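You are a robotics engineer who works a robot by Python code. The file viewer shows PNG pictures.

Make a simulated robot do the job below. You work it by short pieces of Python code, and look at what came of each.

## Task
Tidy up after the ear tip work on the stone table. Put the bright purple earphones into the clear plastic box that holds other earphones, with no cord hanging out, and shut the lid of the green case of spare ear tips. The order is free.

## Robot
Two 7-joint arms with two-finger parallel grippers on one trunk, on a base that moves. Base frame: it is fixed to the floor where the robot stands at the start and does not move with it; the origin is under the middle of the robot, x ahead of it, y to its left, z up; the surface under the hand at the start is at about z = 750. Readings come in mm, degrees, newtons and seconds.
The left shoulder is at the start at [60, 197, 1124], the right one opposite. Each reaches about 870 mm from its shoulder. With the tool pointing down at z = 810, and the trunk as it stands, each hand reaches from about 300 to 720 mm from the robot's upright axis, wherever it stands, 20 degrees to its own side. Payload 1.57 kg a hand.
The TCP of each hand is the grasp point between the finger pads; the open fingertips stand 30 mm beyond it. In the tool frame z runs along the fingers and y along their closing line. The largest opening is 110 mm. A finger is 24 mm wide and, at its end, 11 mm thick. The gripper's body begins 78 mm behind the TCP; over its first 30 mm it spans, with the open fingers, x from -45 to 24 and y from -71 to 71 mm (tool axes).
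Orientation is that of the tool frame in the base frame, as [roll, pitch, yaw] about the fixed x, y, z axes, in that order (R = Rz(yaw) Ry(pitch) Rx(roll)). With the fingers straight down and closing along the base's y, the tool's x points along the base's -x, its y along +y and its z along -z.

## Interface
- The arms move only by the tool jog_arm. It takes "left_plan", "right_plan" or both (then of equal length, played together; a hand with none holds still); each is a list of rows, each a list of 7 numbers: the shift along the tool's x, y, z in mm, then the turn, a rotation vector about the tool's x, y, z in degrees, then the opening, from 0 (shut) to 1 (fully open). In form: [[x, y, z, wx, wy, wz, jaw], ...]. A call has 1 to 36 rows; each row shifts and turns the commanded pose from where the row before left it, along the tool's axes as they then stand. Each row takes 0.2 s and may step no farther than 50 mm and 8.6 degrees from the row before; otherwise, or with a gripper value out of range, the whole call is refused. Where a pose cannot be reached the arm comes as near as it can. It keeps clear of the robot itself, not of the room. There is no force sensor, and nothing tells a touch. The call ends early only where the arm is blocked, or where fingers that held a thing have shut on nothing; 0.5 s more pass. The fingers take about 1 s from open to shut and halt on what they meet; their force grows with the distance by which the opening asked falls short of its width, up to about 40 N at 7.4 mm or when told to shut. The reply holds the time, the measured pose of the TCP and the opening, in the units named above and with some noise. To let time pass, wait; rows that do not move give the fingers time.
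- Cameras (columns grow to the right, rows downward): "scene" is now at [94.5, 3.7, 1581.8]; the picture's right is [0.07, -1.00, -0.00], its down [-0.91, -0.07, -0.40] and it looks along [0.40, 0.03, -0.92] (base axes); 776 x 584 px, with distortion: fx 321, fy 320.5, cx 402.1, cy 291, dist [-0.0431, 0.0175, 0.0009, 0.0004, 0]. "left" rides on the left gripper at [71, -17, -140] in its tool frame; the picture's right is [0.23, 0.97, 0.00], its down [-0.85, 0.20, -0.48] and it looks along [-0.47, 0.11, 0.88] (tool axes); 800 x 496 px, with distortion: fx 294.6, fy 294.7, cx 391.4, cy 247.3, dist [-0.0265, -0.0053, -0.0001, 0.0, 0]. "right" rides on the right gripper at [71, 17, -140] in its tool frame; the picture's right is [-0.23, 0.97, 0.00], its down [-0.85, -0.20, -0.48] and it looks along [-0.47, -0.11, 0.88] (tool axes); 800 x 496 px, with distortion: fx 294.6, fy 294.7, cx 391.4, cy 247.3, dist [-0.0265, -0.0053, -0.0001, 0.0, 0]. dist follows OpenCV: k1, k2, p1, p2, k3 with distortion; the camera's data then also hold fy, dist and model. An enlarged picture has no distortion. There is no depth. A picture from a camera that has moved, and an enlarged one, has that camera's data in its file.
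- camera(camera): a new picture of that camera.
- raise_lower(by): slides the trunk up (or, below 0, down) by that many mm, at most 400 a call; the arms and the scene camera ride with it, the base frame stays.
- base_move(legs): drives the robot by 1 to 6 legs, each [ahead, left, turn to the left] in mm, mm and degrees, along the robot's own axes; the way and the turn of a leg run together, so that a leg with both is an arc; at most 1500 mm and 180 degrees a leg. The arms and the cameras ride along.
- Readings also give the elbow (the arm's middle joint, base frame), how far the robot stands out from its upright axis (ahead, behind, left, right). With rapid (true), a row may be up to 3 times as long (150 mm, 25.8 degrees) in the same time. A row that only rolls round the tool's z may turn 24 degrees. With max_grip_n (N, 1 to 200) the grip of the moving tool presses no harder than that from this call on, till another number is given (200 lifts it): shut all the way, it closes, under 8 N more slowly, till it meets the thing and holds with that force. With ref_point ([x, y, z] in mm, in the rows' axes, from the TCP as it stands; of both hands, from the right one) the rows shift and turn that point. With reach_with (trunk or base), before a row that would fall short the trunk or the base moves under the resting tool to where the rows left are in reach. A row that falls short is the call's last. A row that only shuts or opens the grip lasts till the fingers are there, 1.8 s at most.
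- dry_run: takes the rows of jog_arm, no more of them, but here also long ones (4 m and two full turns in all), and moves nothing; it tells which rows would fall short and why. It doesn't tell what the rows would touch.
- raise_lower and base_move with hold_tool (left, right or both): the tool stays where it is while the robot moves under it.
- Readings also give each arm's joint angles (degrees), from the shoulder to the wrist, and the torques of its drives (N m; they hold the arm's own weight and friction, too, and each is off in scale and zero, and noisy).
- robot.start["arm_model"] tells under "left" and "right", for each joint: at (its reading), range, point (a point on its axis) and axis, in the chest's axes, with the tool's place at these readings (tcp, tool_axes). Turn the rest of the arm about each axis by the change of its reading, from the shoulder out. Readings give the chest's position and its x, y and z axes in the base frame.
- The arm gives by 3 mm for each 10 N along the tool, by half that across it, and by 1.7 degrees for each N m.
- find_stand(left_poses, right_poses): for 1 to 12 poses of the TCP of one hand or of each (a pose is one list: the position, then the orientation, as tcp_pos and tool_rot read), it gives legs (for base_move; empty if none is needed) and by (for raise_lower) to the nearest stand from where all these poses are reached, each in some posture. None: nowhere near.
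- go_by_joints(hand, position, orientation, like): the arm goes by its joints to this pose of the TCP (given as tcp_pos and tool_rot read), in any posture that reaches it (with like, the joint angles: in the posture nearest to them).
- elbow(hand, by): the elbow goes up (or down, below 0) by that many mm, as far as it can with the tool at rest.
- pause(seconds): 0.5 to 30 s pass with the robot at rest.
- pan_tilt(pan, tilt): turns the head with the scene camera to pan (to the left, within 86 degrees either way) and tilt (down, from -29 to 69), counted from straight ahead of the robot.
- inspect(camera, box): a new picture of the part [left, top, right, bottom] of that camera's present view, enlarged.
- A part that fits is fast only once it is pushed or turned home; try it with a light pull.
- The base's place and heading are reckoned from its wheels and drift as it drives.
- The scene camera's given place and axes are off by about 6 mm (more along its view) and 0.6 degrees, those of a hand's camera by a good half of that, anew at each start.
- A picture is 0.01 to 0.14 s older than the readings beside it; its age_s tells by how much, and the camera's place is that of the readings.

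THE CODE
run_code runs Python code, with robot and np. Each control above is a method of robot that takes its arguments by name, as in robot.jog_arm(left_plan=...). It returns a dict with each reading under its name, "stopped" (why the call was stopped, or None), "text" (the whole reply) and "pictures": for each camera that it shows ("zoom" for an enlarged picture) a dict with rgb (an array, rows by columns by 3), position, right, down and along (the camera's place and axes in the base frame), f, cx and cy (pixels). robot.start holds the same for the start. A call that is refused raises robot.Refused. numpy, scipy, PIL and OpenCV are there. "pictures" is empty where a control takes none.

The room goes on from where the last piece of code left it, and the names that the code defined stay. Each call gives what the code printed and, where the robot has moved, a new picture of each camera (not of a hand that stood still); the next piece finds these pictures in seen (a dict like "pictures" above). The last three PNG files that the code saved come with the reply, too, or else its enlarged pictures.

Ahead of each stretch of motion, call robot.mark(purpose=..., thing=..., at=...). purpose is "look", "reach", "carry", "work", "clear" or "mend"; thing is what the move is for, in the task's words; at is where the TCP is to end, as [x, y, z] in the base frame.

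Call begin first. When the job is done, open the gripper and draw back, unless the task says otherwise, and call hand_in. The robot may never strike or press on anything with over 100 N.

Request:
begin()

```text
The code runs in /workdir/runs/start0.
time_s: 0.0
left_tcp_pos: [543.4, 93.0, 1127.6]
left_tool_rot: [-180.0, -0.1, 179.9]
left_finger_gap: 110.0
left_joint angles: [-11.0, 28.7, 1.7, 69.0, -0.8, 82.2, 12.6]
left_joint torques: [-0.35, -15.79, -0.27, -7.75, -0.01, 0.19, 0.12]
left_elbow: [236.5, 162.1, 1379.1]
right_tcp_pos: [365.9, -262.3, 1030.4]
right_tool_rot: [179.9, -0.1, 180.0]
right_finger_gap: 110.2
right_joint angles: [11.3, 1.4, -0.7, 125.9, 0.1, 52.7, -12.0]
right_joint torques: [0.23, -6.27, 0.45, -3.93, -0.06, 0.09, -0.05]
right_elbow: [99.4, -205.2, 1433.0]
trunk travel left (down, up): [-619.0, 371.0]
robot x, y, heading: [-1.9, 1.3, -0.2]
stands out: [588.0, 310.0, 289.0, 333.0]
chest position: [2.4, -0.9, 1121.5]
chest axes: [[1.0, 0.0, -0.002], [0.0, 1.0, 0.0005], [0.002, -0.0005, 1.0]]
head pan, tilt: [4.3, 66.2]
at 0 s; pictures: scene, right, left
```

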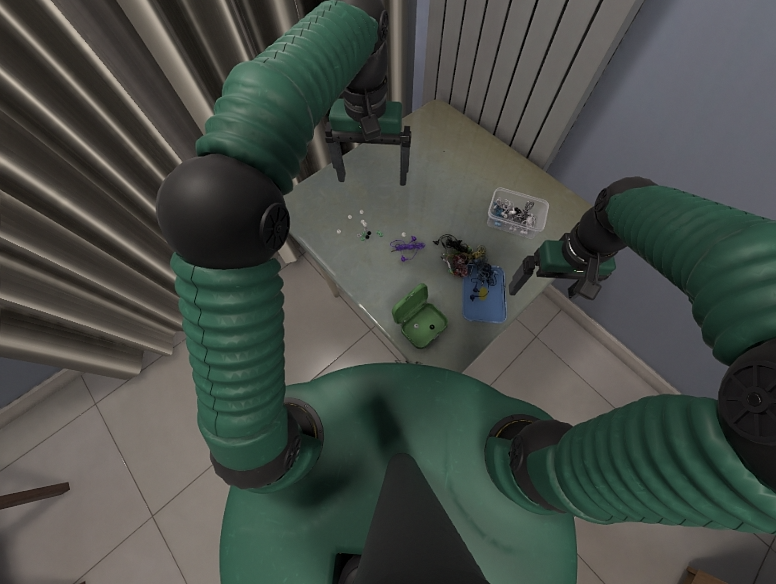

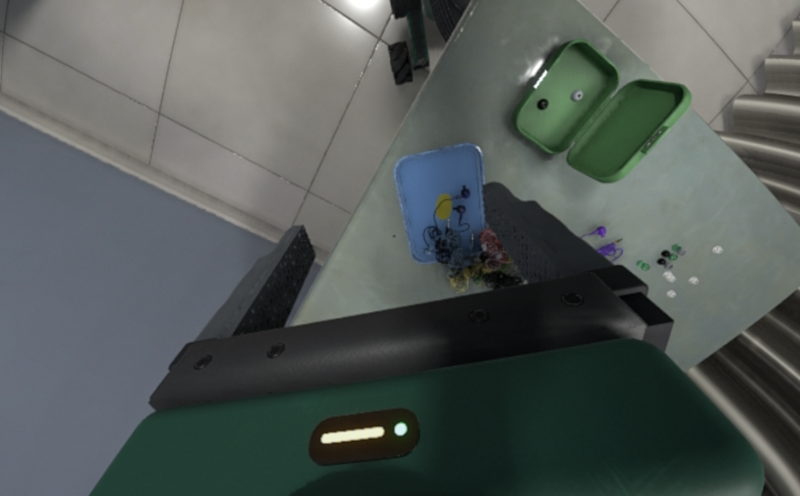

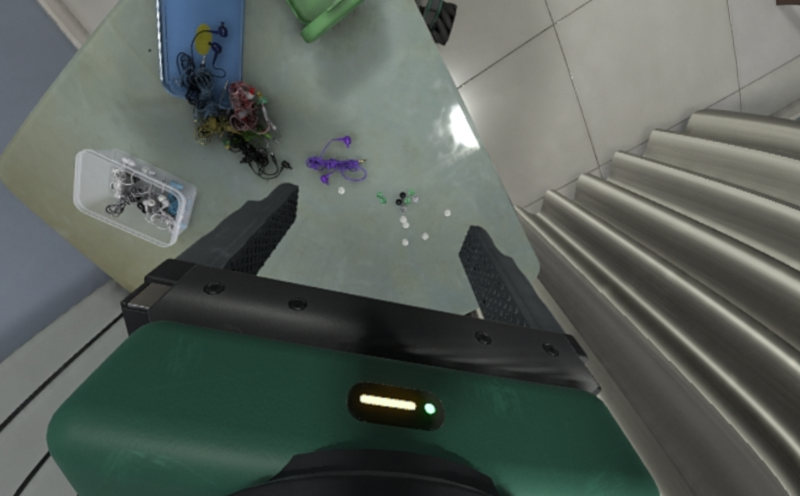

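```python
import numpy as np, cv2
from PIL import Image
print(robot.start.keys())
for k,p in robot.start['pictures'].items():
    print(k,{a:(b if a!='rgb' else b.shape) for a,b in p.items()})
print(robot.start['arm_model'])
Z={}
def zoom(cam,box,name):
    r=robot.inspect(camera=cam,box=box)
    p=r['pictures']['zoom']; Z[name]=p
    Image.fromarray(p['rgb']).save(name+'.png')
    print(name,{a:(b if a!='rgb' else b.shape) for a,b in p.items()})
    return p
zoom('scene',[370,215,450,275],'s_ear')
zoom('scene',[370,275,470,355],'s_case')
zoom('scene',[470,175,570,250],'s_box')
```

```text
dict_keys(['stopped', 'text', 'time_s', 'left_tcp_pos', 'left_tool_rot', 'left_finger_gap', 'left_joint angles', 'left_joint torques', 'left_elbow', 'right_tcp_pos', 'right_tool_rot', 'right_finger_gap', 'right_joint angles', 'right_joint torques', 'right_elbow', 'trunk travel left (down, up)', 'robot x, y, heading', 'stands out', 'chest position', 'chest axes', 'head pan, tilt', 'pictures', 'arm_model'])
scene {'position': array([  94.5,    3.7, 1581.8]), 'right': array([ 7.410e-02, -9.972e-01, -7.000e-04]), 'down': array([-0.9129, -0.0676, -0.4025]), 'along': array([ 0.4013,  0.0305, -0.9154]), 'f': 321.0, 'cx': 402.1, 'cy': 291.0, 'fy': 320.5, 'dist': array([-0.0431,  0.0175,  0.0009,  0.0004,  0.    ]), 'model': 'radial', 'age_s': 0.047, 'rgb': (584, 776, 3)}
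right {'position': array([ 294.7, -244.7, 1168.9]), 'right': array([0.2272, 0.9738, 0.002 ]), 'down': array([ 0.8552, -0.2004,  0.4781]), 'along': array([ 0.466 , -0.107 , -0.8783]), 'f': 294.6, 'cx': 391.4, 'cy': 247.3, 'fy': 294.7, 'dist': array([-0.0265, -0.0053, -0.0001,  0.    ,  0.    ]), 'model': 'radial', 'age_s': 0.024, 'rgb': (496, 800, 3)}
left {'position': array([ 471.5,   75.8, 1268.2]), 'right': array([-2.274e-01,  9.738e-01,  1.000e-04]), 'down': array([0.8555, 0.1997, 0.4777]), 'along': array([ 0.4652,  0.1087, -0.8785]), 'f': 294.6, 'cx': 391.4, 'cy': 247.3, 'fy': 294.7, 'dist': array([-0.0265, -0.0053, -0.0001,  0.    ,  0.    ]), 'model': 'radial', 'age_s': 0.032, 'rgb': (496, 800, 3)}
{'left': {'at': [-11.02, 28.74, 1.7, 68.99, -0.83, 82.22, 12.62], 'range': [[-129.0, 129.0], [-18.0, 155.0], [-147.0, 147.0], [2.0, 147.0], [-164.0, 164.0], [-115.0, 115.0], [-172.0, 172.0]], 'point': [[58.0, 197.7, -99.0], [57.8, 197.8, 1.0], [101.6, 189.3, 82.8], [234.2, 162.4, 256.6], [334.7, 140.4, 278.7], [538.2, 94.9, 250.8], [538.4, 94.8, 180.8]], 'axis': [[-0.002, 0.0005, 1.0], [0.1911, 0.9816, -0.0001], [-0.4703, 0.0914, -0.8778], [0.2166, 0.9762, -0.0144], [-0.9672, 0.2166, 0.1324], [0.2185, 0.9758, 0.0001], [-0.0029, 0.0006, 1.0]], 'slides': [False, False, False, False, False, False, False], 'tcp': [538.9, 94.7, 7.8], 'tool_axes': [[-1.0, 0.0001, -0.0029], [0.0001, 1.0, -0.0006], [0.0029, -0.0006, -1.0]]}, 'right': {'at': [11.3, 1.35, -0.65, 125.86, 0.07, 52.74, -11.99], 'range': [[-129.0, 129.0], [-18.0, 155.0], [-147.0, 147.0], [2.0, 147.0], [-164.0, 164.0], [-115.0, 115.0], [-172.0, 172.0]], 'point': [[58.0, -196.7, -98.8], [57.8, -196.6, 1.2], [59.7, -197.0, 94.4], [99.1, -205.2, 311.0], [197.3, -226.0, 279.6], [361.4, -260.8, 152.7], [361.6, -260.8, 82.7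]], 'axis': [[0.002, -0.0005, -1.0], [0.1959, 0.9806, -0.0001], [0.0212, -0.0041, 0.9998], [0.207, 0.9783, -0.0004], [0.7803, -0.1654, -0.6031], [0.2077, 0.9782, 0.0006], [0.003, 0.0, -1.0]], 'slides': [False, False, False, False, False, False, False], 'tcp': [362.2, -260.8, -90.3], 'tool_axes': [[-1.0, 0.0001, -0.003], [0.0001, 1.0, 0.0], [0.003, 0.0, -1.0]]}}
s_ear {'position': array([  94.5,    3.7, 1581.8]), 'right': array([ 7.410e-02, -9.972e-01, -7.000e-04]), 'down': array([-0.9129, -0.0676, -0.4025]), 'along': array([ 0.4013,  0.0305, -0.9154]), 'f': 3099.8, 'cx': 311.3, 'cy': 738.2, 'age_s': 0.047, 'rgb': (584, 776, 3)}
s_case {'position': array([  94.5,    3.7, 1581.8]), 'right': array([ 7.410e-02, -9.972e-01, -7.000e-04]), 'down': array([-0.9129, -0.0676, -0.4025]), 'along': array([ 0.4013,  0.0305, -0.9154]), 'f': 2330.6, 'cx': 257.3, 'cy': 116.9, 'age_s': 0.047, 'rgb': (584, 776, 3)}
s_box {'position': array([  94.5,    3.7, 1581.8]), 'right': array([ 7.410e-02, -9.972e-01, -7.000e-04]), 'down': array([-0.9129, -0.0676, -0.4025]), 'along': array([ 0.4013,  0.0305, -0.9154]), 'f': 2433.3, 'cx': -516.4, 'cy': 895.2, 'age_s': 0.047, 'rgb': (584, 776, 3)}
at 0 s; pictures: s_ear.png, s_case.png, s_box.png
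```

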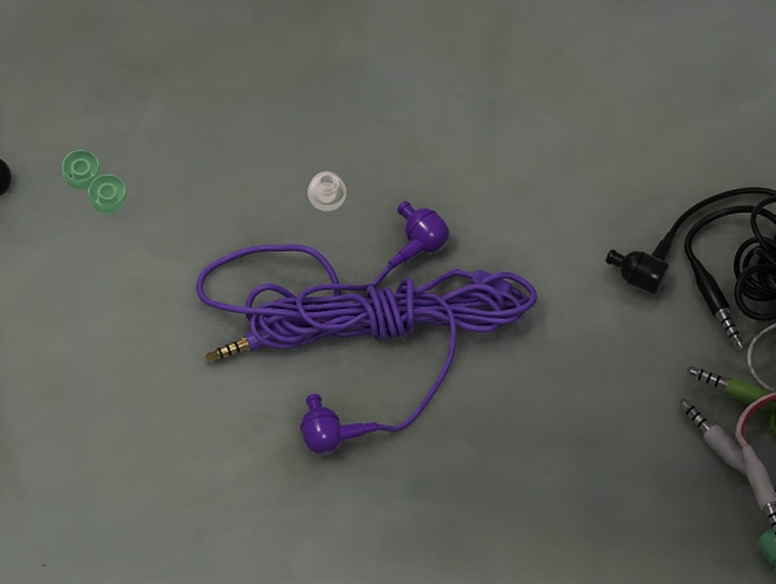

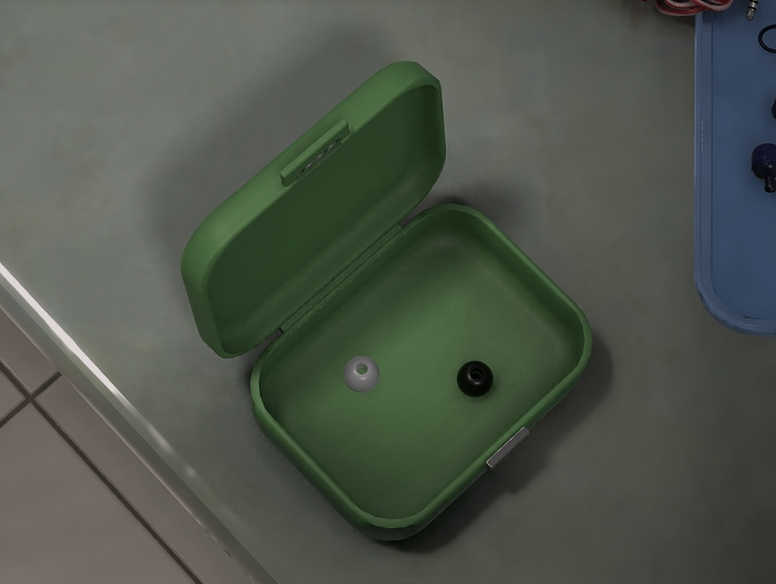

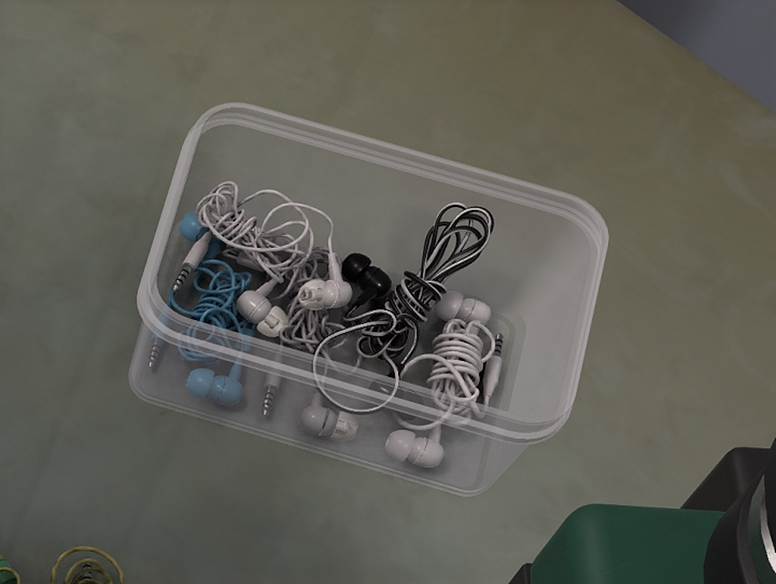

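```python
zoom('left',[295,120,385,200],'l_ear')
zoom('left',[60,135,210,255],'l_box')
zoom('right',[495,25,705,195],'r_case')
```

```text
l_ear {'position': array([ 471.5,   75.8, 1268.2]), 'right': array([-2.274e-01,  9.738e-01,  1.000e-04]), 'down': array([0.8555, 0.1997, 0.4777]), 'along': array([ 0.4652,  0.1087, -0.8785]), 'f': 1816.2, 'cx': 719.3, 'cy': 791.0, 'age_s': 0.032, 'rgb': (499, 800, 3)}
l_box {'position': array([ 471.5,   75.8, 1268.2]), 'right': array([-2.274e-01,  9.738e-01,  1.000e-04]), 'down': array([0.8555, 0.1997, 0.4777]), 'along': array([ 0.4652,  0.1087, -0.8785]), 'f': 1159.0, 'cx': 1450.5, 'cy': 467.3, 'age_s': 0.032, 'rgb': (499, 800, 3)}
r_case {'position': array([ 294.7, -244.7, 1168.9]), 'right': array([0.2272, 0.9738, 0.002 ]), 'down': array([ 0.8552, -0.2004,  0.4781]), 'along': array([ 0.466 , -0.107 , -0.8783]), 'f': 785.8, 'cx': -190.1, 'cy': 639.3, 'age_s': 0.024, 'rgb': (499, 800, 3)}
at 0 s; pictures: l_ear.png, l_box.png, r_case.png
```

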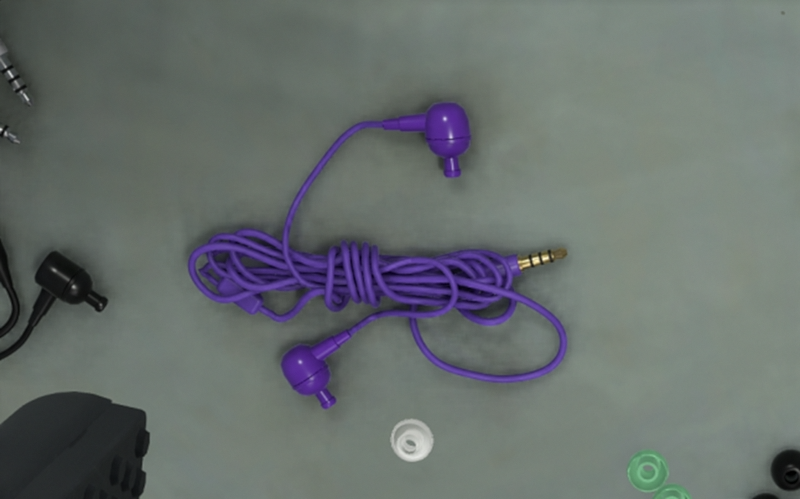

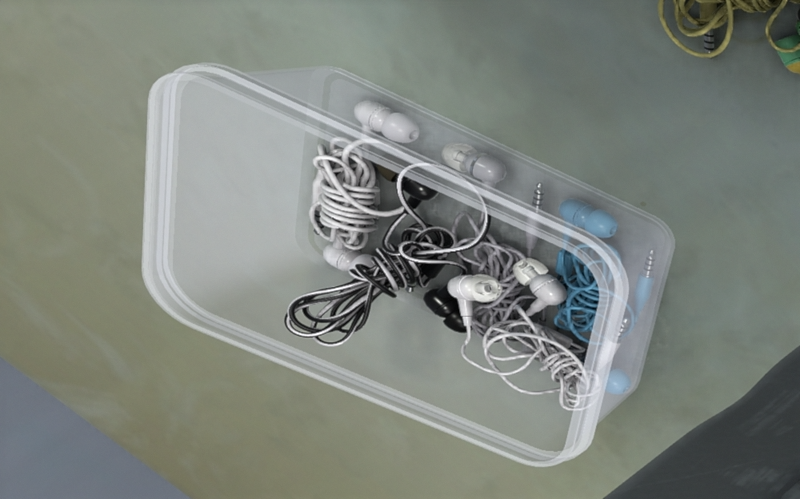

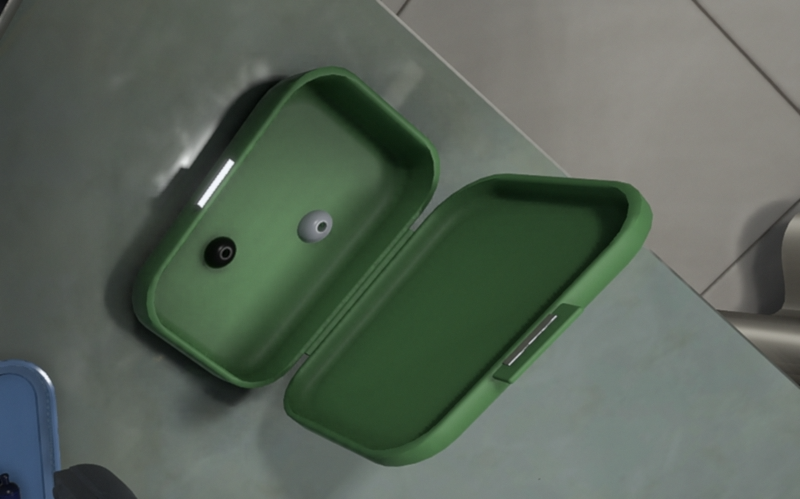

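```python
np.set_printoptions(precision=1,suppress=True)
def ray(p,u,v):
    if 'dist' in p and p.get('dist') is not None:
        K=np.array([[p['f'],0,p['cx']],[0,p.get('fy',p['f']),p['cy']],[0,0,1]])
        x,y=cv2.undistortPoints(np.array([[[u,v]]],float),K,np.array(p['dist']))[0,0]
    else:
        x=(u-p['cx'])/p['f']; y=(v-p['cy'])/p['f']
    d=x*p['right']+y*p['down']+p['along']
    return np.array(p['position'],float),d/np.linalg.norm(d)
def tri(*obs):
    A=np.zeros((3,3));b=np.zeros(3);rs=[]
    for p,u,v in obs:
        if isinstance(p,str):p=Z[p]
        o,d=ray(p,u,v);M=np.eye(3)-np.outer(d,d);A+=M;b+=M@o;rs.append((o,M))
    X=np.linalg.solve(A,b)
    return X,[round(float(np.linalg.norm(M@(X-o))),1) for o,M in rs]
def onz(p,u,v,z):
    if isinstance(p,str):p=Z[p]
    o,d=ray(p,u,v);return o+d*(z-o[2])/d[2]
def proj(p,X):
    if isinstance(p,str):p=Z[p]
    d=np.array(X,float)-p['position'];c=np.array([d@p['right'],d@p['down'],d@p['along']])
    if 'dist' in p:
        K=np.array([[p['f'],0,p['cx']],[0,p.get('fy',p['f']),p['cy']],[0,0,1]])
        return cv2.projectPoints(c[None],np.zeros(3),np.zeros(3),K,np.array(p['dist']))[0][0,0]
    return np.array([p['cx']+p['f']*c[0]/c[2],p['cy']+p['f']*c[1]/c[2]])
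print('white tip',tri(('s_ear',327,190),('l_ear',412,440)))
print('green tip',tri(('s_ear',107,192),('l_ear',648,470)))
print('jack end',tri(('s_ear',207,358),('l_ear',566,253)))
print('wrap',tri(('s_ear',390,311),('l_ear',353,274)))
print('bud near',tri(('s_ear',321,432),('l_ear',448,128)))
print('bud far',tri(('s_ear',427,231),('l_ear',305,370)))
print('black bud',tri(('s_ear',645,272),('l_ear',63,277)))
print('loop end',tri(('s_ear',535,295),('l_ear',190,265)))
print('loop end L',tri(('s_ear',198,287),('l_ear',565,340)))
print('case black tip',tri(('s_case',477,374),('r_case',226,253)))
print('case grey tip',tri(('s_case',361,369),('r_case',322,227)))
print('latch a',tri(('s_case',489,465),('r_case',232,161)))
print('latch b',tri(('s_case',527,429),('r_case',200,207)))
print('hinge a',tri(('s_case',281,330),('r_case',413,229)))
print('hinge b',tri(('s_case',401,227),('r_case',306,355)))
print('lid tab a',tri(('s_case',282,178),('r_case',583,308)))
print('lid tab b',tri(('s_case',347,123),('r_case',511,383)))
print('box blue jack',tri(('s_box',152,368),('l_box',653,250)))
print('box grey jack',tri(('s_box',267,415),('l_box',540,183)))
zoom('left',[265,0,385,70],'l_case')
zoom('right',[570,205,650,275],'r_ear')
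zoom('scene',[280,90,600,380],'s_table')
```

```text
white tip (array([643.4,  33.4, 764.9]), [7.3, 7.3])
green tip (array([640.2, 101.8, 758.5]), [7.7, 7.7])
jack end (array([585.8,  66.2, 753.2]), [7.2, 7.2])
wrap (array([600.6,  11. , 765.5]), [7.4, 7.4])
bud near (array([559.2,  29.3, 759.6]), [6.9, 6.9])
bud far (array([628.7,   1.7, 768.6]), [7.2, 7.2])
black bud (array([616.6, -64.7, 772.9]), [6.6, 6.6])
loop end (array([606.5, -32. , 771.2]), [6.7, 6.7])
loop end L (array([608.2,  70.7, 758. ]), [7.3, 7.3])
case black tip (array([356.9, -57.4, 759.3]), [1.2, 1.2])
case grey tip (array([355.7, -14.7, 759.8]), [1.0, 1.0])
latch a (array([318.8, -62. , 773.6]), [1.4, 1.4])
latch b (array([333.4, -75.1, 772.7]), [1.2, 1.2])
hinge a (array([363.2,  15.5, 776.1]), [0.9, 0.9])
hinge b (array([408.1, -25.9, 773.2]), [0.3, 0.3])
lid tab a (array([386.8,  17.7, 866.4]), [0.2, 0.2])
lid tab b (array([408.5,  -2.6, 866.5]), [0.4, 0.4])
box blue jack (array([ 698.7, -220.8,  781.3]), [5.2, 5.2])
box grey jack (array([ 679.8, -265.3,  780.5]), [4.8, 4.8])
l_case {'position': array([ 471.5,   75.8, 1268.2]), 'right': array([-0.2,  1. ,  0. ]), 'down': array([0.9, 0.2, 0.5]), 'along': array([ 0.5,  0.1, -0.9]), 'f': 1904.4, 'cx': 842.0, 'cy': 1651.7, 'age_s': 0.032, 'rgb': (499, 800, 3)}
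r_ear {'position': array([ 294.7, -244.7, 1168.9]), 'right': array([0.2, 1. , 0. ]), 'down': array([ 0.9, -0.2,  0.5]), 'along': array([ 0.5, -0.1, -0.9]), 'f': 2047.8, 'cx': -1150.0, 'cy': 301.4, 'age_s': 0.024, 'rgb': (499, 800, 3)}
s_table {'position': array([  94.5,    3.7, 1581.8]), 'right': array([ 0.1, -1. , -0. ]), 'down': array([-0.9, -0.1, -0.4]), 'along': array([ 0.4,  0. , -0.9]), 'f': 630.8, 'cx': 311.3, 'cy': 405.8, 'age_s': 0.047, 'rgb': (584, 776, 3)}
at 0 s; pictures: l_case.png, r_ear.png, s_table.png
```

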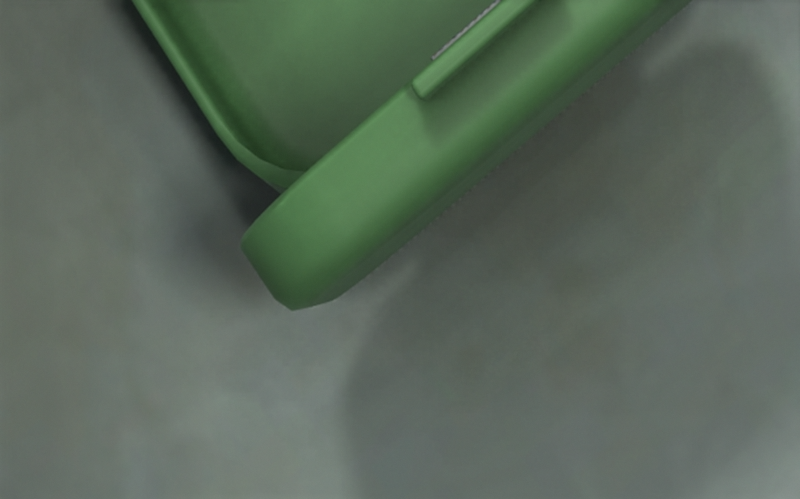

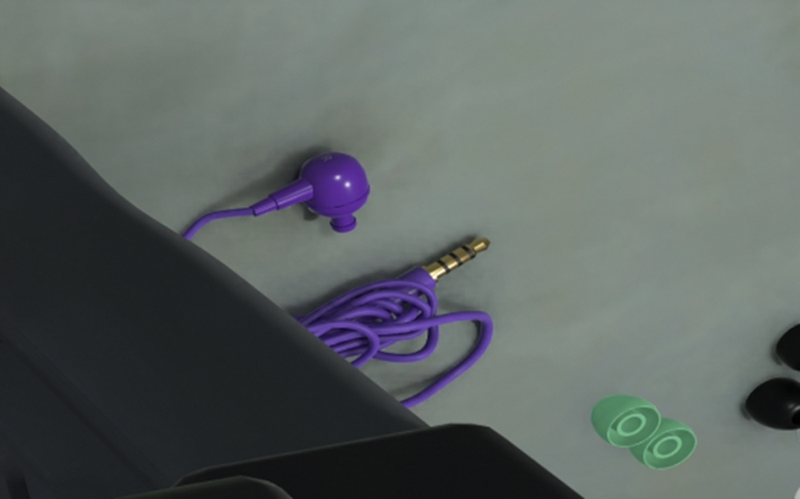

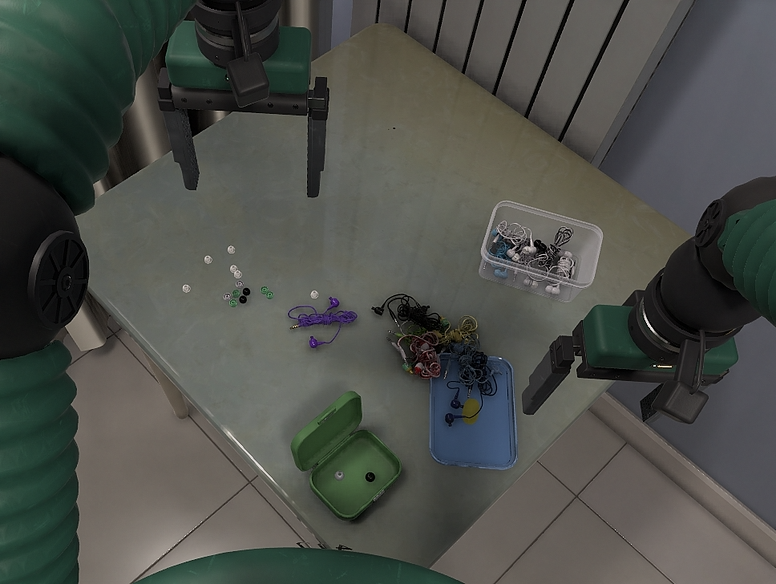

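```python
print('green tip',tri(('s_ear',107,192),('r_ear',631,424)),tri(('l_ear',648,470),('r_ear',631,424)))
print('jack end',tri(('s_ear',207,358),('r_ear',489,242)),tri(('l_ear',566,253),('r_ear',489,242)))
print('bud near',tri(('s_ear',321,432),('r_ear',335,184)),tri(('l_ear',448,128),('r_ear',335,184)))
print('tab b',tri(('s_case',347,123),('l_case',420,96)),tri(('r_case',511,383),('l_case',420,96)))
zoom('scene',[320,125,420,195],'s_lf')
zoom('scene',[500,235,620,315],'s_rf')
zoom('scene',[325,200,395,250],'s_tips')
```

```text
green tip (array([640.9, 109.2, 756.3]), [1.3, 1.3]) (array([634.6,  96. , 770.7]), [4.1, 4.1])
jack end (array([585.5,  73. , 751.4]), [1.1, 1.1]) (array([581.8,  61.8, 764.5]), [4.2, 4.2])
bud near (array([561. ,  35.8, 753.2]), [1.0, 1.0]) (array([557.2,  25.6, 766.6]), [3.8, 3.8])
tab b (array([411.6,  -6.6, 862.3]), [4.2, 4.2]) (array([410.7,  -7.3, 870.3]), [3.7, 3.7])
s_lf {'position': array([  94.5,    3.7, 1581.8]), 'right': array([ 0.1, -1. , -0. ]), 'down': array([-0.9, -0.1, -0.4]), 'along': array([ 0.4,  0. , -0.9]), 'f': 2457.8, 'cx': 637.5, 'cy': 1307.2, 'age_s': 0.047, 'rgb': (584, 776, 3)}
s_rf {'position': array([  94.5,    3.7, 1581.8]), 'right': array([ 0.1, -1. , -0. ]), 'down': array([-0.9, -0.1, -0.4]), 'along': array([ 0.4,  0. , -0.9]), 'f': 2019.6, 'cx': -618.4, 'cy': 395.2, 'age_s': 0.047, 'rgb': (584, 776, 3)}
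s_tips {'position': array([  94.5,    3.7, 1581.8]), 'right': array([ 0.1, -1. , -0. ]), 'down': array([-0.9, -0.1, -0.4]), 'along': array([ 0.4,  0. , -0.9]), 'f': 3529.4, 'cx': 853.7, 'cy': 1022.2, 'age_s': 0.047, 'rgb': (584, 776, 3)}
at 0 s; pictures: s_lf.png, s_rf.png, s_tips.png
```

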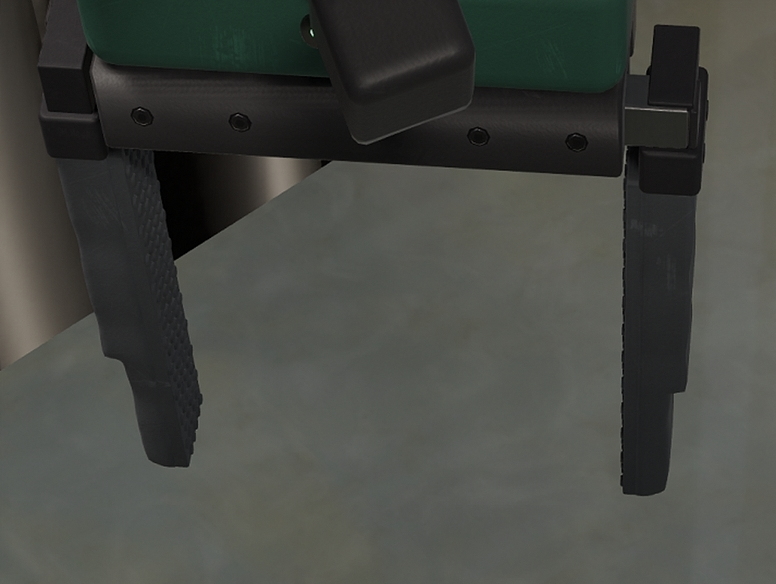

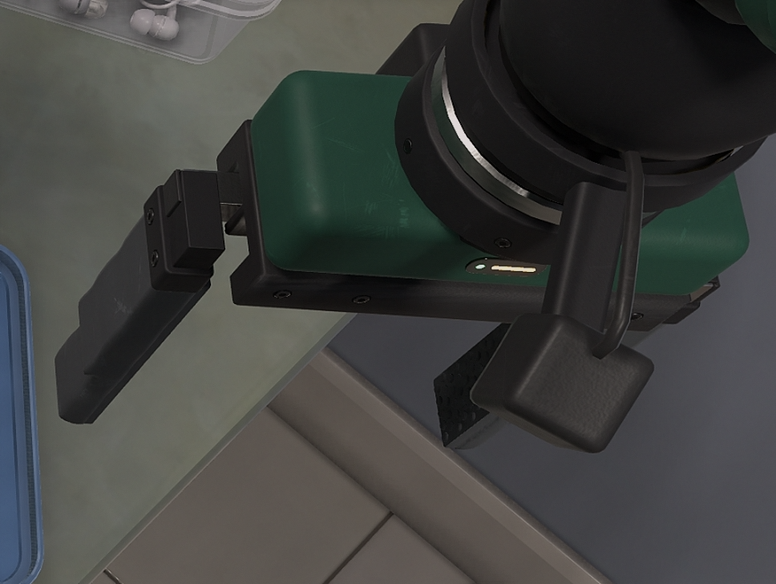

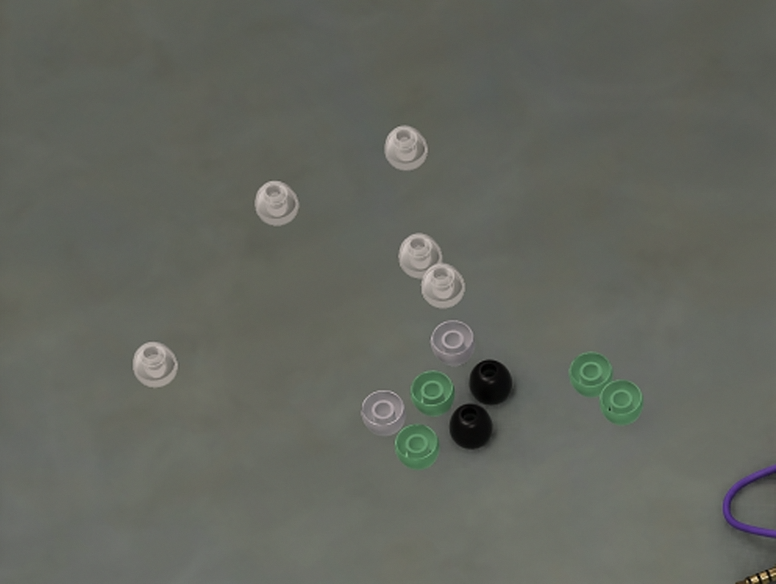

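```python
zoom('left',[365,180,465,255],'l_tips')
zoom('right',[625,230,735,305],'r_tips')
zoom('left',[150,0,290,130],'l_blue')
```

```text
l_tips {'position': array([ 471.5,   75.8, 1268.2]), 'right': array([-0.2,  1. ,  0. ]), 'down': array([0.9, 0.2, 0.5]), 'along': array([ 0.5,  0.1, -0.9]), 'f': 1955.8, 'cx': 242.3, 'cy': 447.9, 'age_s': 0.032, 'rgb': (499, 800, 3)}
r_tips {'position': array([ 294.7, -244.7, 1168.9]), 'right': array([0.2, 1. , 0. ]), 'down': array([ 0.9, -0.2,  0.5]), 'along': array([ 0.5, -0.1, -0.9]), 'f': 1854.8, 'cx': -1494.5, 'cy': 114.5, 'age_s': 0.024, 'rgb': (499, 800, 3)}
l_blue {'position': array([ 471.5,   75.8, 1268.2]), 'right': array([-0.2,  1. ,  0. ]), 'down': array([0.9, 0.2, 0.5]), 'along': array([ 0.5,  0.1, -0.9]), 'f': 1029.9, 'cx': 1024.0, 'cy': 912.4, 'age_s': 0.032, 'rgb': (499, 800, 3)}
at 0 s; pictures: l_tips.png, r_tips.png, l_blue.png
```

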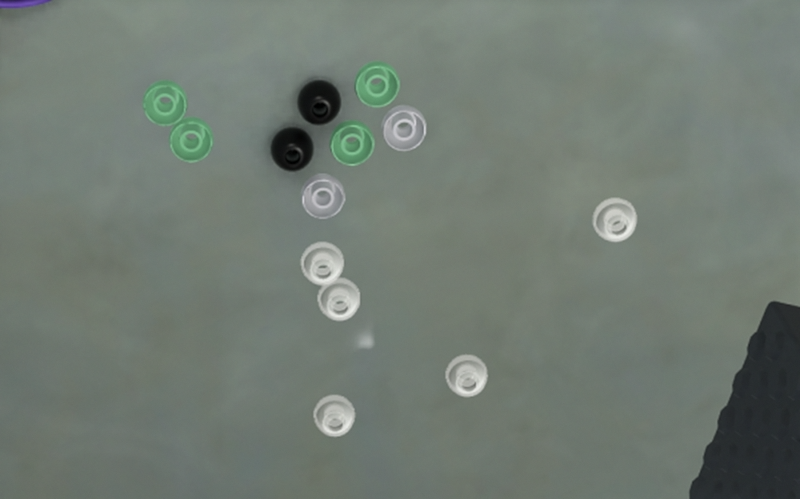

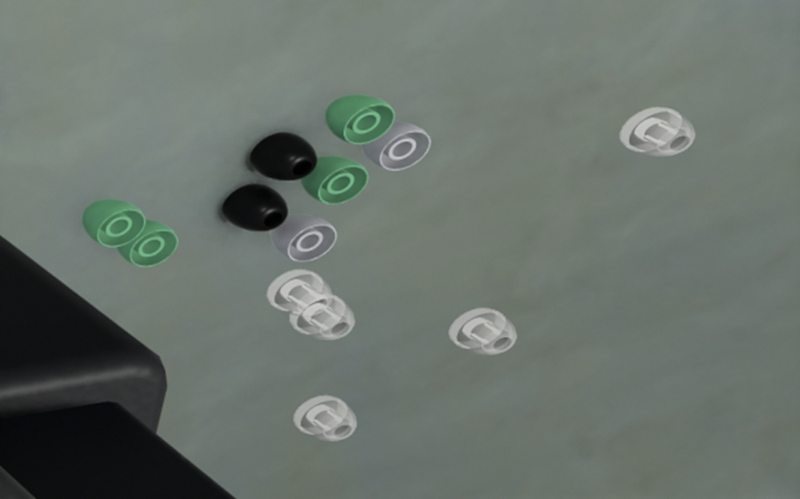

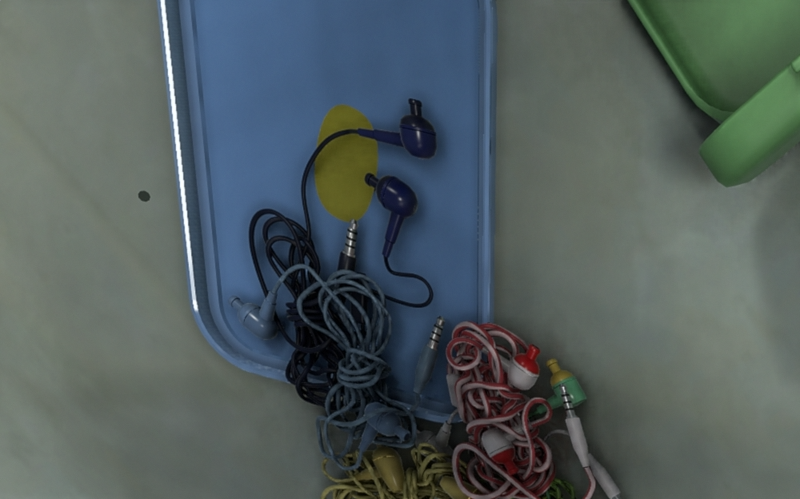

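```python
zoom('right',[385,135,525,295],'r_blue')
zoom('scene',[430,235,530,330],'s_blue')
```

```text
r_blue {'position': array([ 294.7, -244.7, 1168.9]), 'right': array([0.2, 1. , 0. ]), 'down': array([ 0.9, -0.2,  0.5]), 'along': array([ 0.5, -0.1, -0.9]), 'f': 911.4, 'cx': 201.0, 'cy': 350.7, 'age_s': 0.024, 'rgb': (499, 800, 3)}
s_blue {'position': array([  94.5,    3.7, 1581.8]), 'right': array([ 0.1, -1. , -0. ]), 'down': array([-0.9, -0.1, -0.4]), 'along': array([ 0.4,  0. , -0.9]), 'f': 1953.6, 'cx': -89.1, 'cy': 344.4, 'age_s': 0.047, 'rgb': (584, 776, 3)}
at 0 s; pictures: r_blue.png, s_blue.png
```

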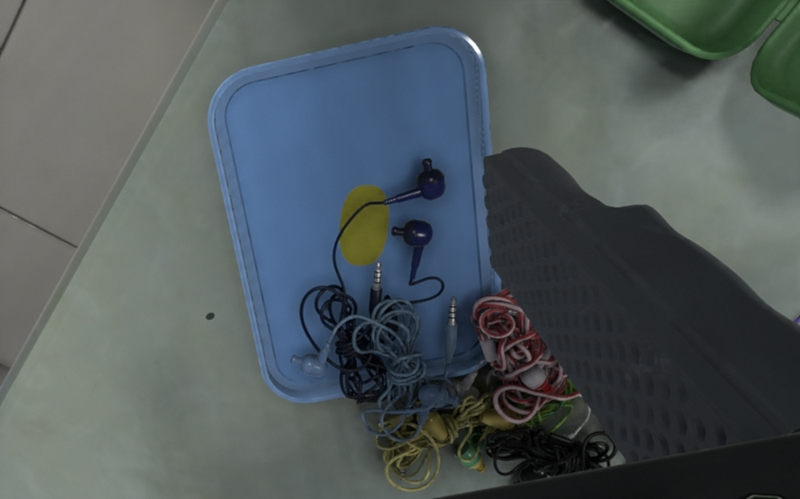

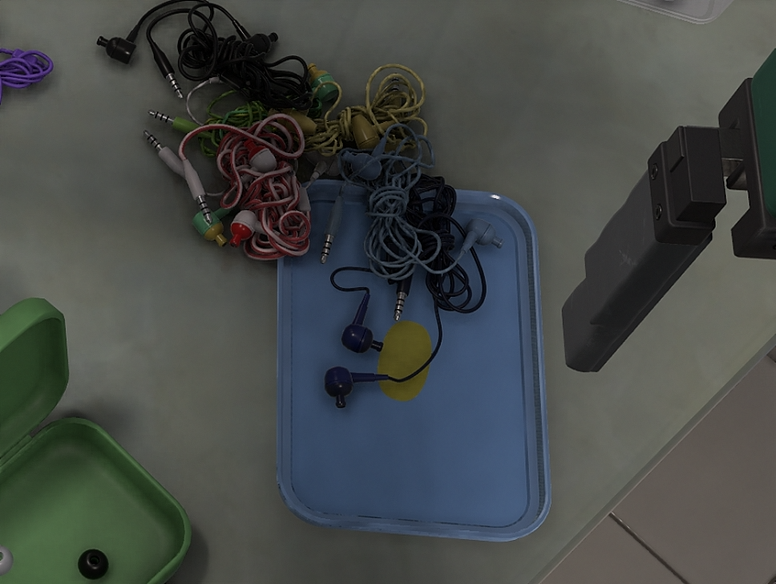

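```python
zoom('left',[170,160,590,380],'l_self')
zoom('right',[180,160,600,380],'r_self')
```

```text
l_self {'position': array([ 471.5,   75.8, 1268.2]), 'right': array([-0.2,  1. ,  0. ]), 'down': array([0.9, 0.2, 0.5]), 'along': array([ 0.5,  0.1, -0.9]), 'f': 548.3, 'cx': 422.5, 'cy': 205.7, 'age_s': 0.032, 'rgb': (499, 800, 3)}
r_self {'position': array([ 294.7, -244.7, 1168.9]), 'right': array([0.2, 1. , 0. ]), 'down': array([ 0.9, -0.2,  0.5]), 'along': array([ 0.5, -0.1, -0.9]), 'f': 548.3, 'cx': 402.7, 'cy': 205.9, 'age_s': 0.024, 'rgb': (499, 800, 3)}
at 0 s; pictures: l_self.png, r_self.png
```

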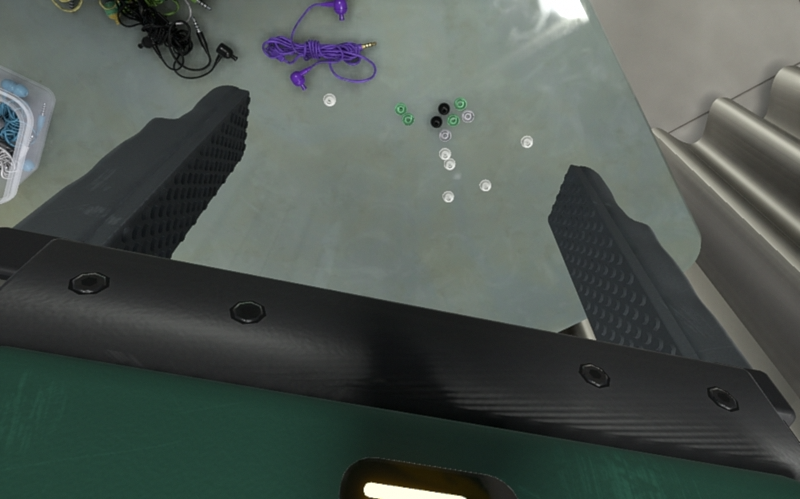

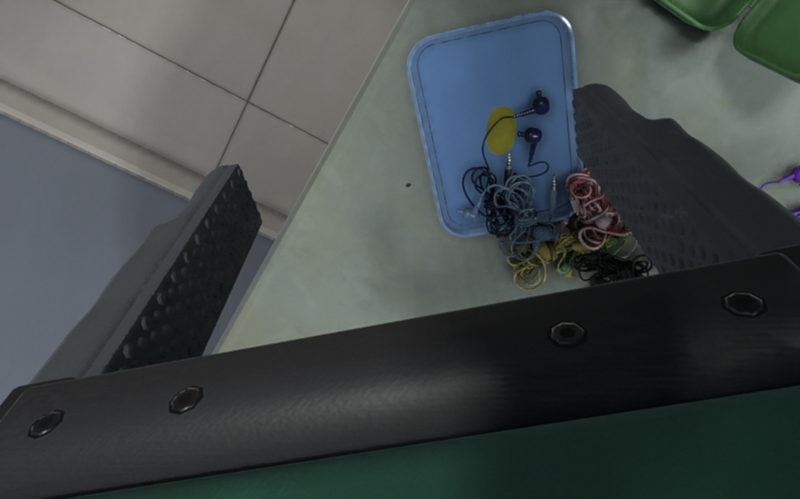

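```python
from scipy.spatial.transform import Rotation as Rot
from scipy.optimize import least_squares
def RPY(r): return Rot.from_euler('xyz',r,degrees=True).as_matrix()
S0=robot.start
CAM={n:{'s':'scene','l':'left','r':'right'}[n[0]] for n in Z}
def corr(p,c):
    q=dict(p);B=np.array([p['right'],p['down'],p['along']]).T
    U,_,Vt=np.linalg.svd(B);B=U@Vt
    B2=B@Rot.from_rotvec(np.radians(c[3:])).as_matrix()
    q['position']=np.array(p['position'])+B@c[:3];q['right'],q['down'],q['along']=B2.T
    return q
# tool poses consistent with the given hand camera poses
MO={'left':(np.array([71,-17,-140.]),np.array([[0.23,0.97,0],[-0.85,0.20,-0.48],[-0.47,0.11,0.88]]).T),
    'right':(np.array([71,17,-140.]),np.array([[-0.23,0.97,0],[-0.85,-0.20,-0.48],[-0.47,-0.11,0.88]]).T)}
rs=[robot.camera(camera='scene') for i in range(3)]
print(rs[0].keys())
for h in ['left','right']:
    R=RPY(S0[h+'_tool_rot']);p=S0['pictures'][h]
    print(h,R.T@(p['position']-S0[h+'_tcp_pos']),(R.T@np.array([p['right'],p['down'],p['along']]).T).T.round(4).tolist())
    print([ (r.get(h+'_tcp_pos'),r.get(h+'_tool_rot')) for r in rs])
TP={h:(np.array(S0[h+'_tcp_pos']),RPY(S0[h+'_tool_rot'])) for h in ['left','right']}
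PTS={
'white':[('s_ear',327,190),('l_ear',412,440)],
'g1':[('s_tips',621,399),('l_tips',165,102),('r_tips',120,226)],
'g2':[('s_tips',590,371),('l_tips',191,140),('r_tips',153,245)],
'g3':[('s_tips',415,444),('l_tips',378,84),('r_tips',368,121)],
'g4':[('s_tips',432,390),('l_tips',353,143),('r_tips',342,182)],
'gr1':[('s_tips',382,410),('l_tips',405,128),('r_tips',404,148)],
'gr2':[('s_tips',452,340),('l_tips',323,197),('r_tips',311,241)],
'w1':[('s_tips',155,364),('l_tips',615,219),('r_tips',657,131)],
'w2':[('s_tips',276,202),('l_tips',467,376),('r_tips',483,331)],
'w3':[('s_tips',405,147),('l_tips',334,416),('r_tips',325,418)],
'jack':[('s_ear',207,358),('l_ear',566,253),('r_ear',489,242)],
'budN':[('s_ear',321,432),('l_ear',448,128),('r_ear',335,184)],
'budF':[('s_ear',427,231),('l_ear',305,370)],
'wrap':[('s_ear',390,311),('l_ear',353,274)],
'bbud':[('s_ear',645,272),('l_ear',63,277)],
'cb':[('s_case',477,374),('r_case',226,253)],
'cg':[('s_case',361,369),('r_case',322,227)],
'la':[('s_case',489,465),('r_case',232,161)],
'lb':[('s_case',527,429),('r_case',200,207)],
'ha':[('s_case',281,330),('r_case',413,229)],
'hb':[('s_case',401,227),('r_case',306,355)],
'ta':[('s_case',282,176),('r_case',583,308)],
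'tb':[('s_case',346,121),('r_case',511,383),('l_case',422,98)],
'bj':[('s_box',152,368),('l_box',653,250)],
'gj':[('s_box',267,415),('l_box',540,183)],
'spot':[('l_blue',144,196),('r_blue',210,316)],
'j1':[('s_blue',397,319),('l_blue',355,221),('r_blue',378,263)],
'j2':[('s_blue',323,262),('l_blue',441,317),('r_blue',453,298)],
'nb1':[('s_blue',338,381),('l_blue',418,136),('r_blue',431,183)],
'nb2':[('s_blue',357,338),('l_blue',396,195),('r_blue',417,233)],
}
# (hand, picture, kind, sign(s), u, v)
GR=[('left','s_lf','so',1,141,116),('left','s_lf','si',1,239,122),('left','s_lf','si',-1,478,135),('left','s_lf','so',-1,576,141),
('left','l_self','so',-1,88,283),('left','l_self','si',-1,248,312),('left','l_self','si',1,594,375),('left','l_self','so',1,723,398),
('right','r_self','so',-1,46,423),('right','r_self','si',-1,185,399),('right','r_self','si',1,567,333),('right','r_self','so',1,744,303),
('right','s_rf','so',1,282,293),('right','s_rf','si',1,361,299),('right','s_rf','so',-1,636,316),
('left','l_self','f+',1,570,166),('left','l_self','f-',1,548,219),('left','l_self','f+',-1,249,92),('left','l_self','f-',-1,243,157),
('right','r_self','f+',-1,238,165),('right','r_self','f-',-1,262,222),('right','r_self','f+',1,573,90),
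('left','s_lf','f+',1,189,466),('left','s_lf','f+',-1,622,493),('right','s_rf','f+',1,93,423),('right','s_rf','f+',-1,443,446),('right','s_rf','f-',-1,433,379)]
names=list(PTS)
def unpack(x):
    C={'scene':x[0:6],'left':x[6:12],'right':x[12:18]}
    return C,x[18:25],x[25:37],x[37:].reshape(-1,3)
def res(x):
    C,g,dt,X=unpack(x);r=[]
    r+=list(C['scene']/[4,4,7,.4,.4,.4])
    for h in['left','right']: r+=list(C[h]/[2.5,2.5,4,.25,.25,.25])
    r+=list(dt/([.5]*3+[.1]*3+[.5]*3+[.1]*3))
    Q={n:corr(Z[n],C[CAM[n]]) for n in CAM}
    for i,n in enumerate(names):
        for pn,u,v in PTS[n]: r+=list((proj(Q[pn],X[i])-[u,v])/1.5)
    for h,pn,k,s,u,v in GR:
        t={'so':[g[0],s*g[2],g[1]],'si':[g[0],s*g[3],g[1]],'f+':[g[4],s*g[5],g[6]],'f-':[-g[4],s*g[5],g[6]]}[k]
        d=dt[:6] if h=='left' else dt[6:]
        W=TP[h][0]+d[:3]+TP[h][1]@Rot.from_rotvec(np.radians(d[3:])).apply(t)
        r+=list((proj(Q[pn],W)-[u,v])/(1.5 if k[0]=='s' else 4))
    r+=[(g[5]-55)/.7,(g[6]-30)/.7]
    zs=np.array([X[names.index(n)][2] for n in ['white','w1','w2','w3']]);r+=list((zs-zs.mean())/.5)
    r+=[(zs.mean()-4-X[names.index('spot')][2])/1.0]
    return np.array(r)
x0=np.r_[np.zeros(18),[22,-70,50,28,10,55,30],np.zeros(12),np.array([tri(*PTS[n])[0] for n in names]).ravel()]
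sol=least_squares(res,x0,loss='soft_l1')
C,g,dt,X=unpack(sol.x)
np.set_printoptions(precision=2)
print(sol.cost,np.abs(sol.fun).max(),C,g,dt)
for n,p in zip(names,X):print(n,p)
```

```text
dict_keys(['stopped', 'text', 'taken', 'pictures'])
left [  72.1  -17.3 -140.5] [[0.2291, 0.9734, 0.0003], [-0.8543, 0.2012, -0.4792], [-0.4665, 0.1095, 0.8777]]
[(None, None), (None, None), (None, None)]
right [  71.4   17.8 -138.3] [[-0.2272, 0.9738, -0.0007], [-0.8544, -0.1996, -0.4799], [-0.4675, -0.1085, 0.8773]]
[(None, None), (None, None), (None, None)]
16.554776888481264 2.610099270393448 {'scene': array([-6.72,  0.58, -7.85, -0.08,  0.87,  0.17]), 'left': array([ 3.89, -0.07, -5.31,  0.19,  0.45, -0.3 ]), 'right': array([-1.32, -1.05,  0.45, -0.01, -0.39,  0.04])} [ 23.04 -85.98  46.09  25.28  11.54  55.41  30.08] [ 0.04 -0.33  0.17  0.01  0.01 -0.03  0.07  0.2  -0.21 -0.   -0.01 -0.  ]
white [647.22  31.66 752.85]
g1 [638.28 100.87 758.08]
g2 [646.99 110.38 757.87]
g3 [619.75 156.25 757.68]
g4 [637.47 153.8  757.88]
gr1 [630.03 166.69 757.9 ]
gr2 [654.65 149.92 757.94]
w1 [643.6  233.   752.89]
w2 [701.1  206.42 752.84]
w3 [723.22 171.64 752.77]
jack [583.32  65.15 752.97]
budN [557.93  27.8  756.02]
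budF [633.14  -1.16 754.68]
wrap [602.6    8.65 755.31]
bbud [622.49 -70.36 755.49]
cb [354.31 -63.92 762.54]
cg [353.55 -21.06 761.63]
la [316.52 -67.94 775.74]
lb [330.88 -81.26 775.68]
ha [361.41   9.41 777.01]
hb [405.36 -32.76 776.19]
ta [385.81  12.51 866.38]
tb [408.25  -6.58 864.79]
bj [ 715.77 -238.03  751.71]
gj [ 694.67 -283.99  752.97]
spot [ 496.73 -290.93  748.88]
j1 [ 485.03 -203.37  753.65]
j2 [ 512.68 -169.33  753.36]
nb1 [ 448.95 -174.14  758.44]
nb2 [ 471.53 -183.46  758.85]
at 0 s; pictures: none, as the robot has not moved
```

```python
Zraw=dict(Z)
for n in list(Z): Z[n]=corr(Zraw[n],C[CAM[n]])
def zoom(cam,box,name,save=True):
    r=robot.inspect(camera=cam,box=[int(b) for b in box])
    p=r['pictures']['zoom']; Zraw[name]=p; Z[name]=corr(p,C[cam])
    if save: Image.fromarray(p['rgb']).save(name+'.png')
    return Z[name]
np.set_printoptions(precision=1)
def rrect(cx,cy,a,L,W,r,z,n=12):
    pts=[]
    for k,(sx,sy) in enumerate([(1,1),(-1,1),(-1,-1),(1,-1)]):
        for t in np.linspace(k*90,k*90+90,n):
            pts.append([sx*(L/2-r)+r*np.cos(np.radians(t)),sy*(W/2-r)+r*np.sin(np.radians(t))])
    pts=np.array(pts);c,s=np.cos(np.radians(a)),np.sin(np.radians(a))
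    return np.c_[cx+c*pts[:,0]-s*pts[:,1],cy+s*pts[:,0]+c*pts[:,1],np.full(len(pts),z)]
def sd(P,cx,cy,a,L,W,r):
    c,s=np.cos(np.radians(a)),np.sin(np.radians(a));d=P[:2]-[cx,cy]
    q=np.abs([c*d[0]+s*d[1],-s*d[0]+c*d[1]])-[L/2-r,W/2-r]
    return np.linalg.norm(np.maximum(q,0))+min(q.max(),0)-r
def fitrr(obs,x0):
    f=lambda x:[sd(onz(n,u,v,x[6]),*x[:6]) for n,u,v in obs]
    s=least_squares(f,x0);print(s.x,np.abs(s.fun).max());return s.x
bo=[('s_box',u,v) for u,v in [(230,102),(300,118),(450,158),(580,196),(607,235),(595,310),(572,415),(530,443),(400,412),(250,370),(160,340),(137,300),(160,220),(195,125)]]+[('l_box',u,v) for u,v in [(200,63),(152,85),(146,180),(143,270),(165,312),(350,393),(540,466),(588,442),(612,360),(627,285),(600,240),(400,146)]]
BOX=fitrr(bo,[715,-295,-100,160,100,20,810])
co=[('s_case',u,v) for u,v in [(455,204),(490,220),(570,298),(592,340),(578,375),(550,403),(450,497),(390,529),(355,514),(275,432),(251,385),(262,355)]]+[('r_case',u,v) for u,v in [(330,67),(360,79),(425,138),(439,170),(430,200),(350,303),(285,372),(250,388),(215,374),(160,337),(146,305),(160,268),(280,98)]]
CASE=fitrr(co,[355,-42,-44,112,86,20,776])
def draw(n,polys,out):
    im=Z[n]['rgb'].copy()
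    for P in polys:
        q=np.array([proj(n,p) for p in P]);cv2.polylines(im,[np.round(q).astype(np.int32)],True,(255,0,0),1)
    Image.fromarray(im).save(out)
draw('s_box',[rrect(*BOX)],'o1.png');draw('r_case',[rrect(*CASE),rrect(*CASE[:6],749)],'o2.png')
for n,a,b in [('white bud top',(325,293),(474,288)),('black loop',(465,206),(300,335)),('white loop',(350,412),(420,164)),('white wrap',(456,362),(345,205)),('wrap2',(228,215),(565,365)),('black wrap',(415,295),(395,268)),('black bud',(357,268),(455,320))]:
    print(n,tri(('s_box',*a),('l_box',*b)))
# top view of the earphones
def top(n,x0,x1,y0,y1,z,s=5):
    p=Z[n];xs=np.arange(x1,x0,-1/s);ys=np.arange(y1,y0,-1/s)
    Xg,Yg=np.meshgrid(xs,ys,indexing='ij');D=np.stack([Xg,Yg,np.full_like(Xg,z)],-1)-p['position']
    w=D@p['along'];u=p['cx']+p['f']*(D@p['right'])/w;v=p['cy']+p['f']*(D@p['down'])/w
    im=cv2.remap(p['rgb'],u.astype('f'),v.astype('f'),cv2.INTER_LINEAR)
    for x in range(int(np.ceil(x0/20)*20),x1,20):
        r=int((x1-x)*s);cv2.line(im,(0,r),(im.shape[1],r),(255,255,0),1);cv2.putText(im,str(x),(2,r-2),0,.4,(255,255,255))
    for y in range(int(np.ceil(y0/20)*20),y1,20):
        c=int((y1-y)*s);cv2.line(im,(c,0),(c,im.shape[0]),(255,255,0),1);cv2.putText(im,str(y),(c+2,12),0,.4,(255,255,255))
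    return im
Image.fromarray(top('l_ear',540,665,-85,95,754)).save('o3.png')
```

```text
[ 728.2 -311.9 -105.1  173.8  128.3   24.5  809. ] 2.9632312124421176
[354.2 -42.8 -43.2 115.6  85.2  21.3 774.1] 1.5101816263313808
white bud top (array([ 743.3, -305.2,  772.3]), [0.0, 0.0])
black loop (array([ 761.6, -350.6,  809.8]), [0.7, 0.7])
white loop (array([ 683.4, -310.5,  779.2]), [3.3, 3.3])
white wrap (array([ 719.5, -360.2,  764.2]), [0.6, 0.6])
wrap2 (array([ 766.8, -261.5,  786.3]), [1.7, 1.7])
black wrap (array([ 745.1, -342.2,  769.4]), [2.0, 2.0])
black bud (array([ 768.1, -324.9,  760. ]), [0.8, 0.8])
at 0 s; pictures: o1.png, o2.png, o3.png
```

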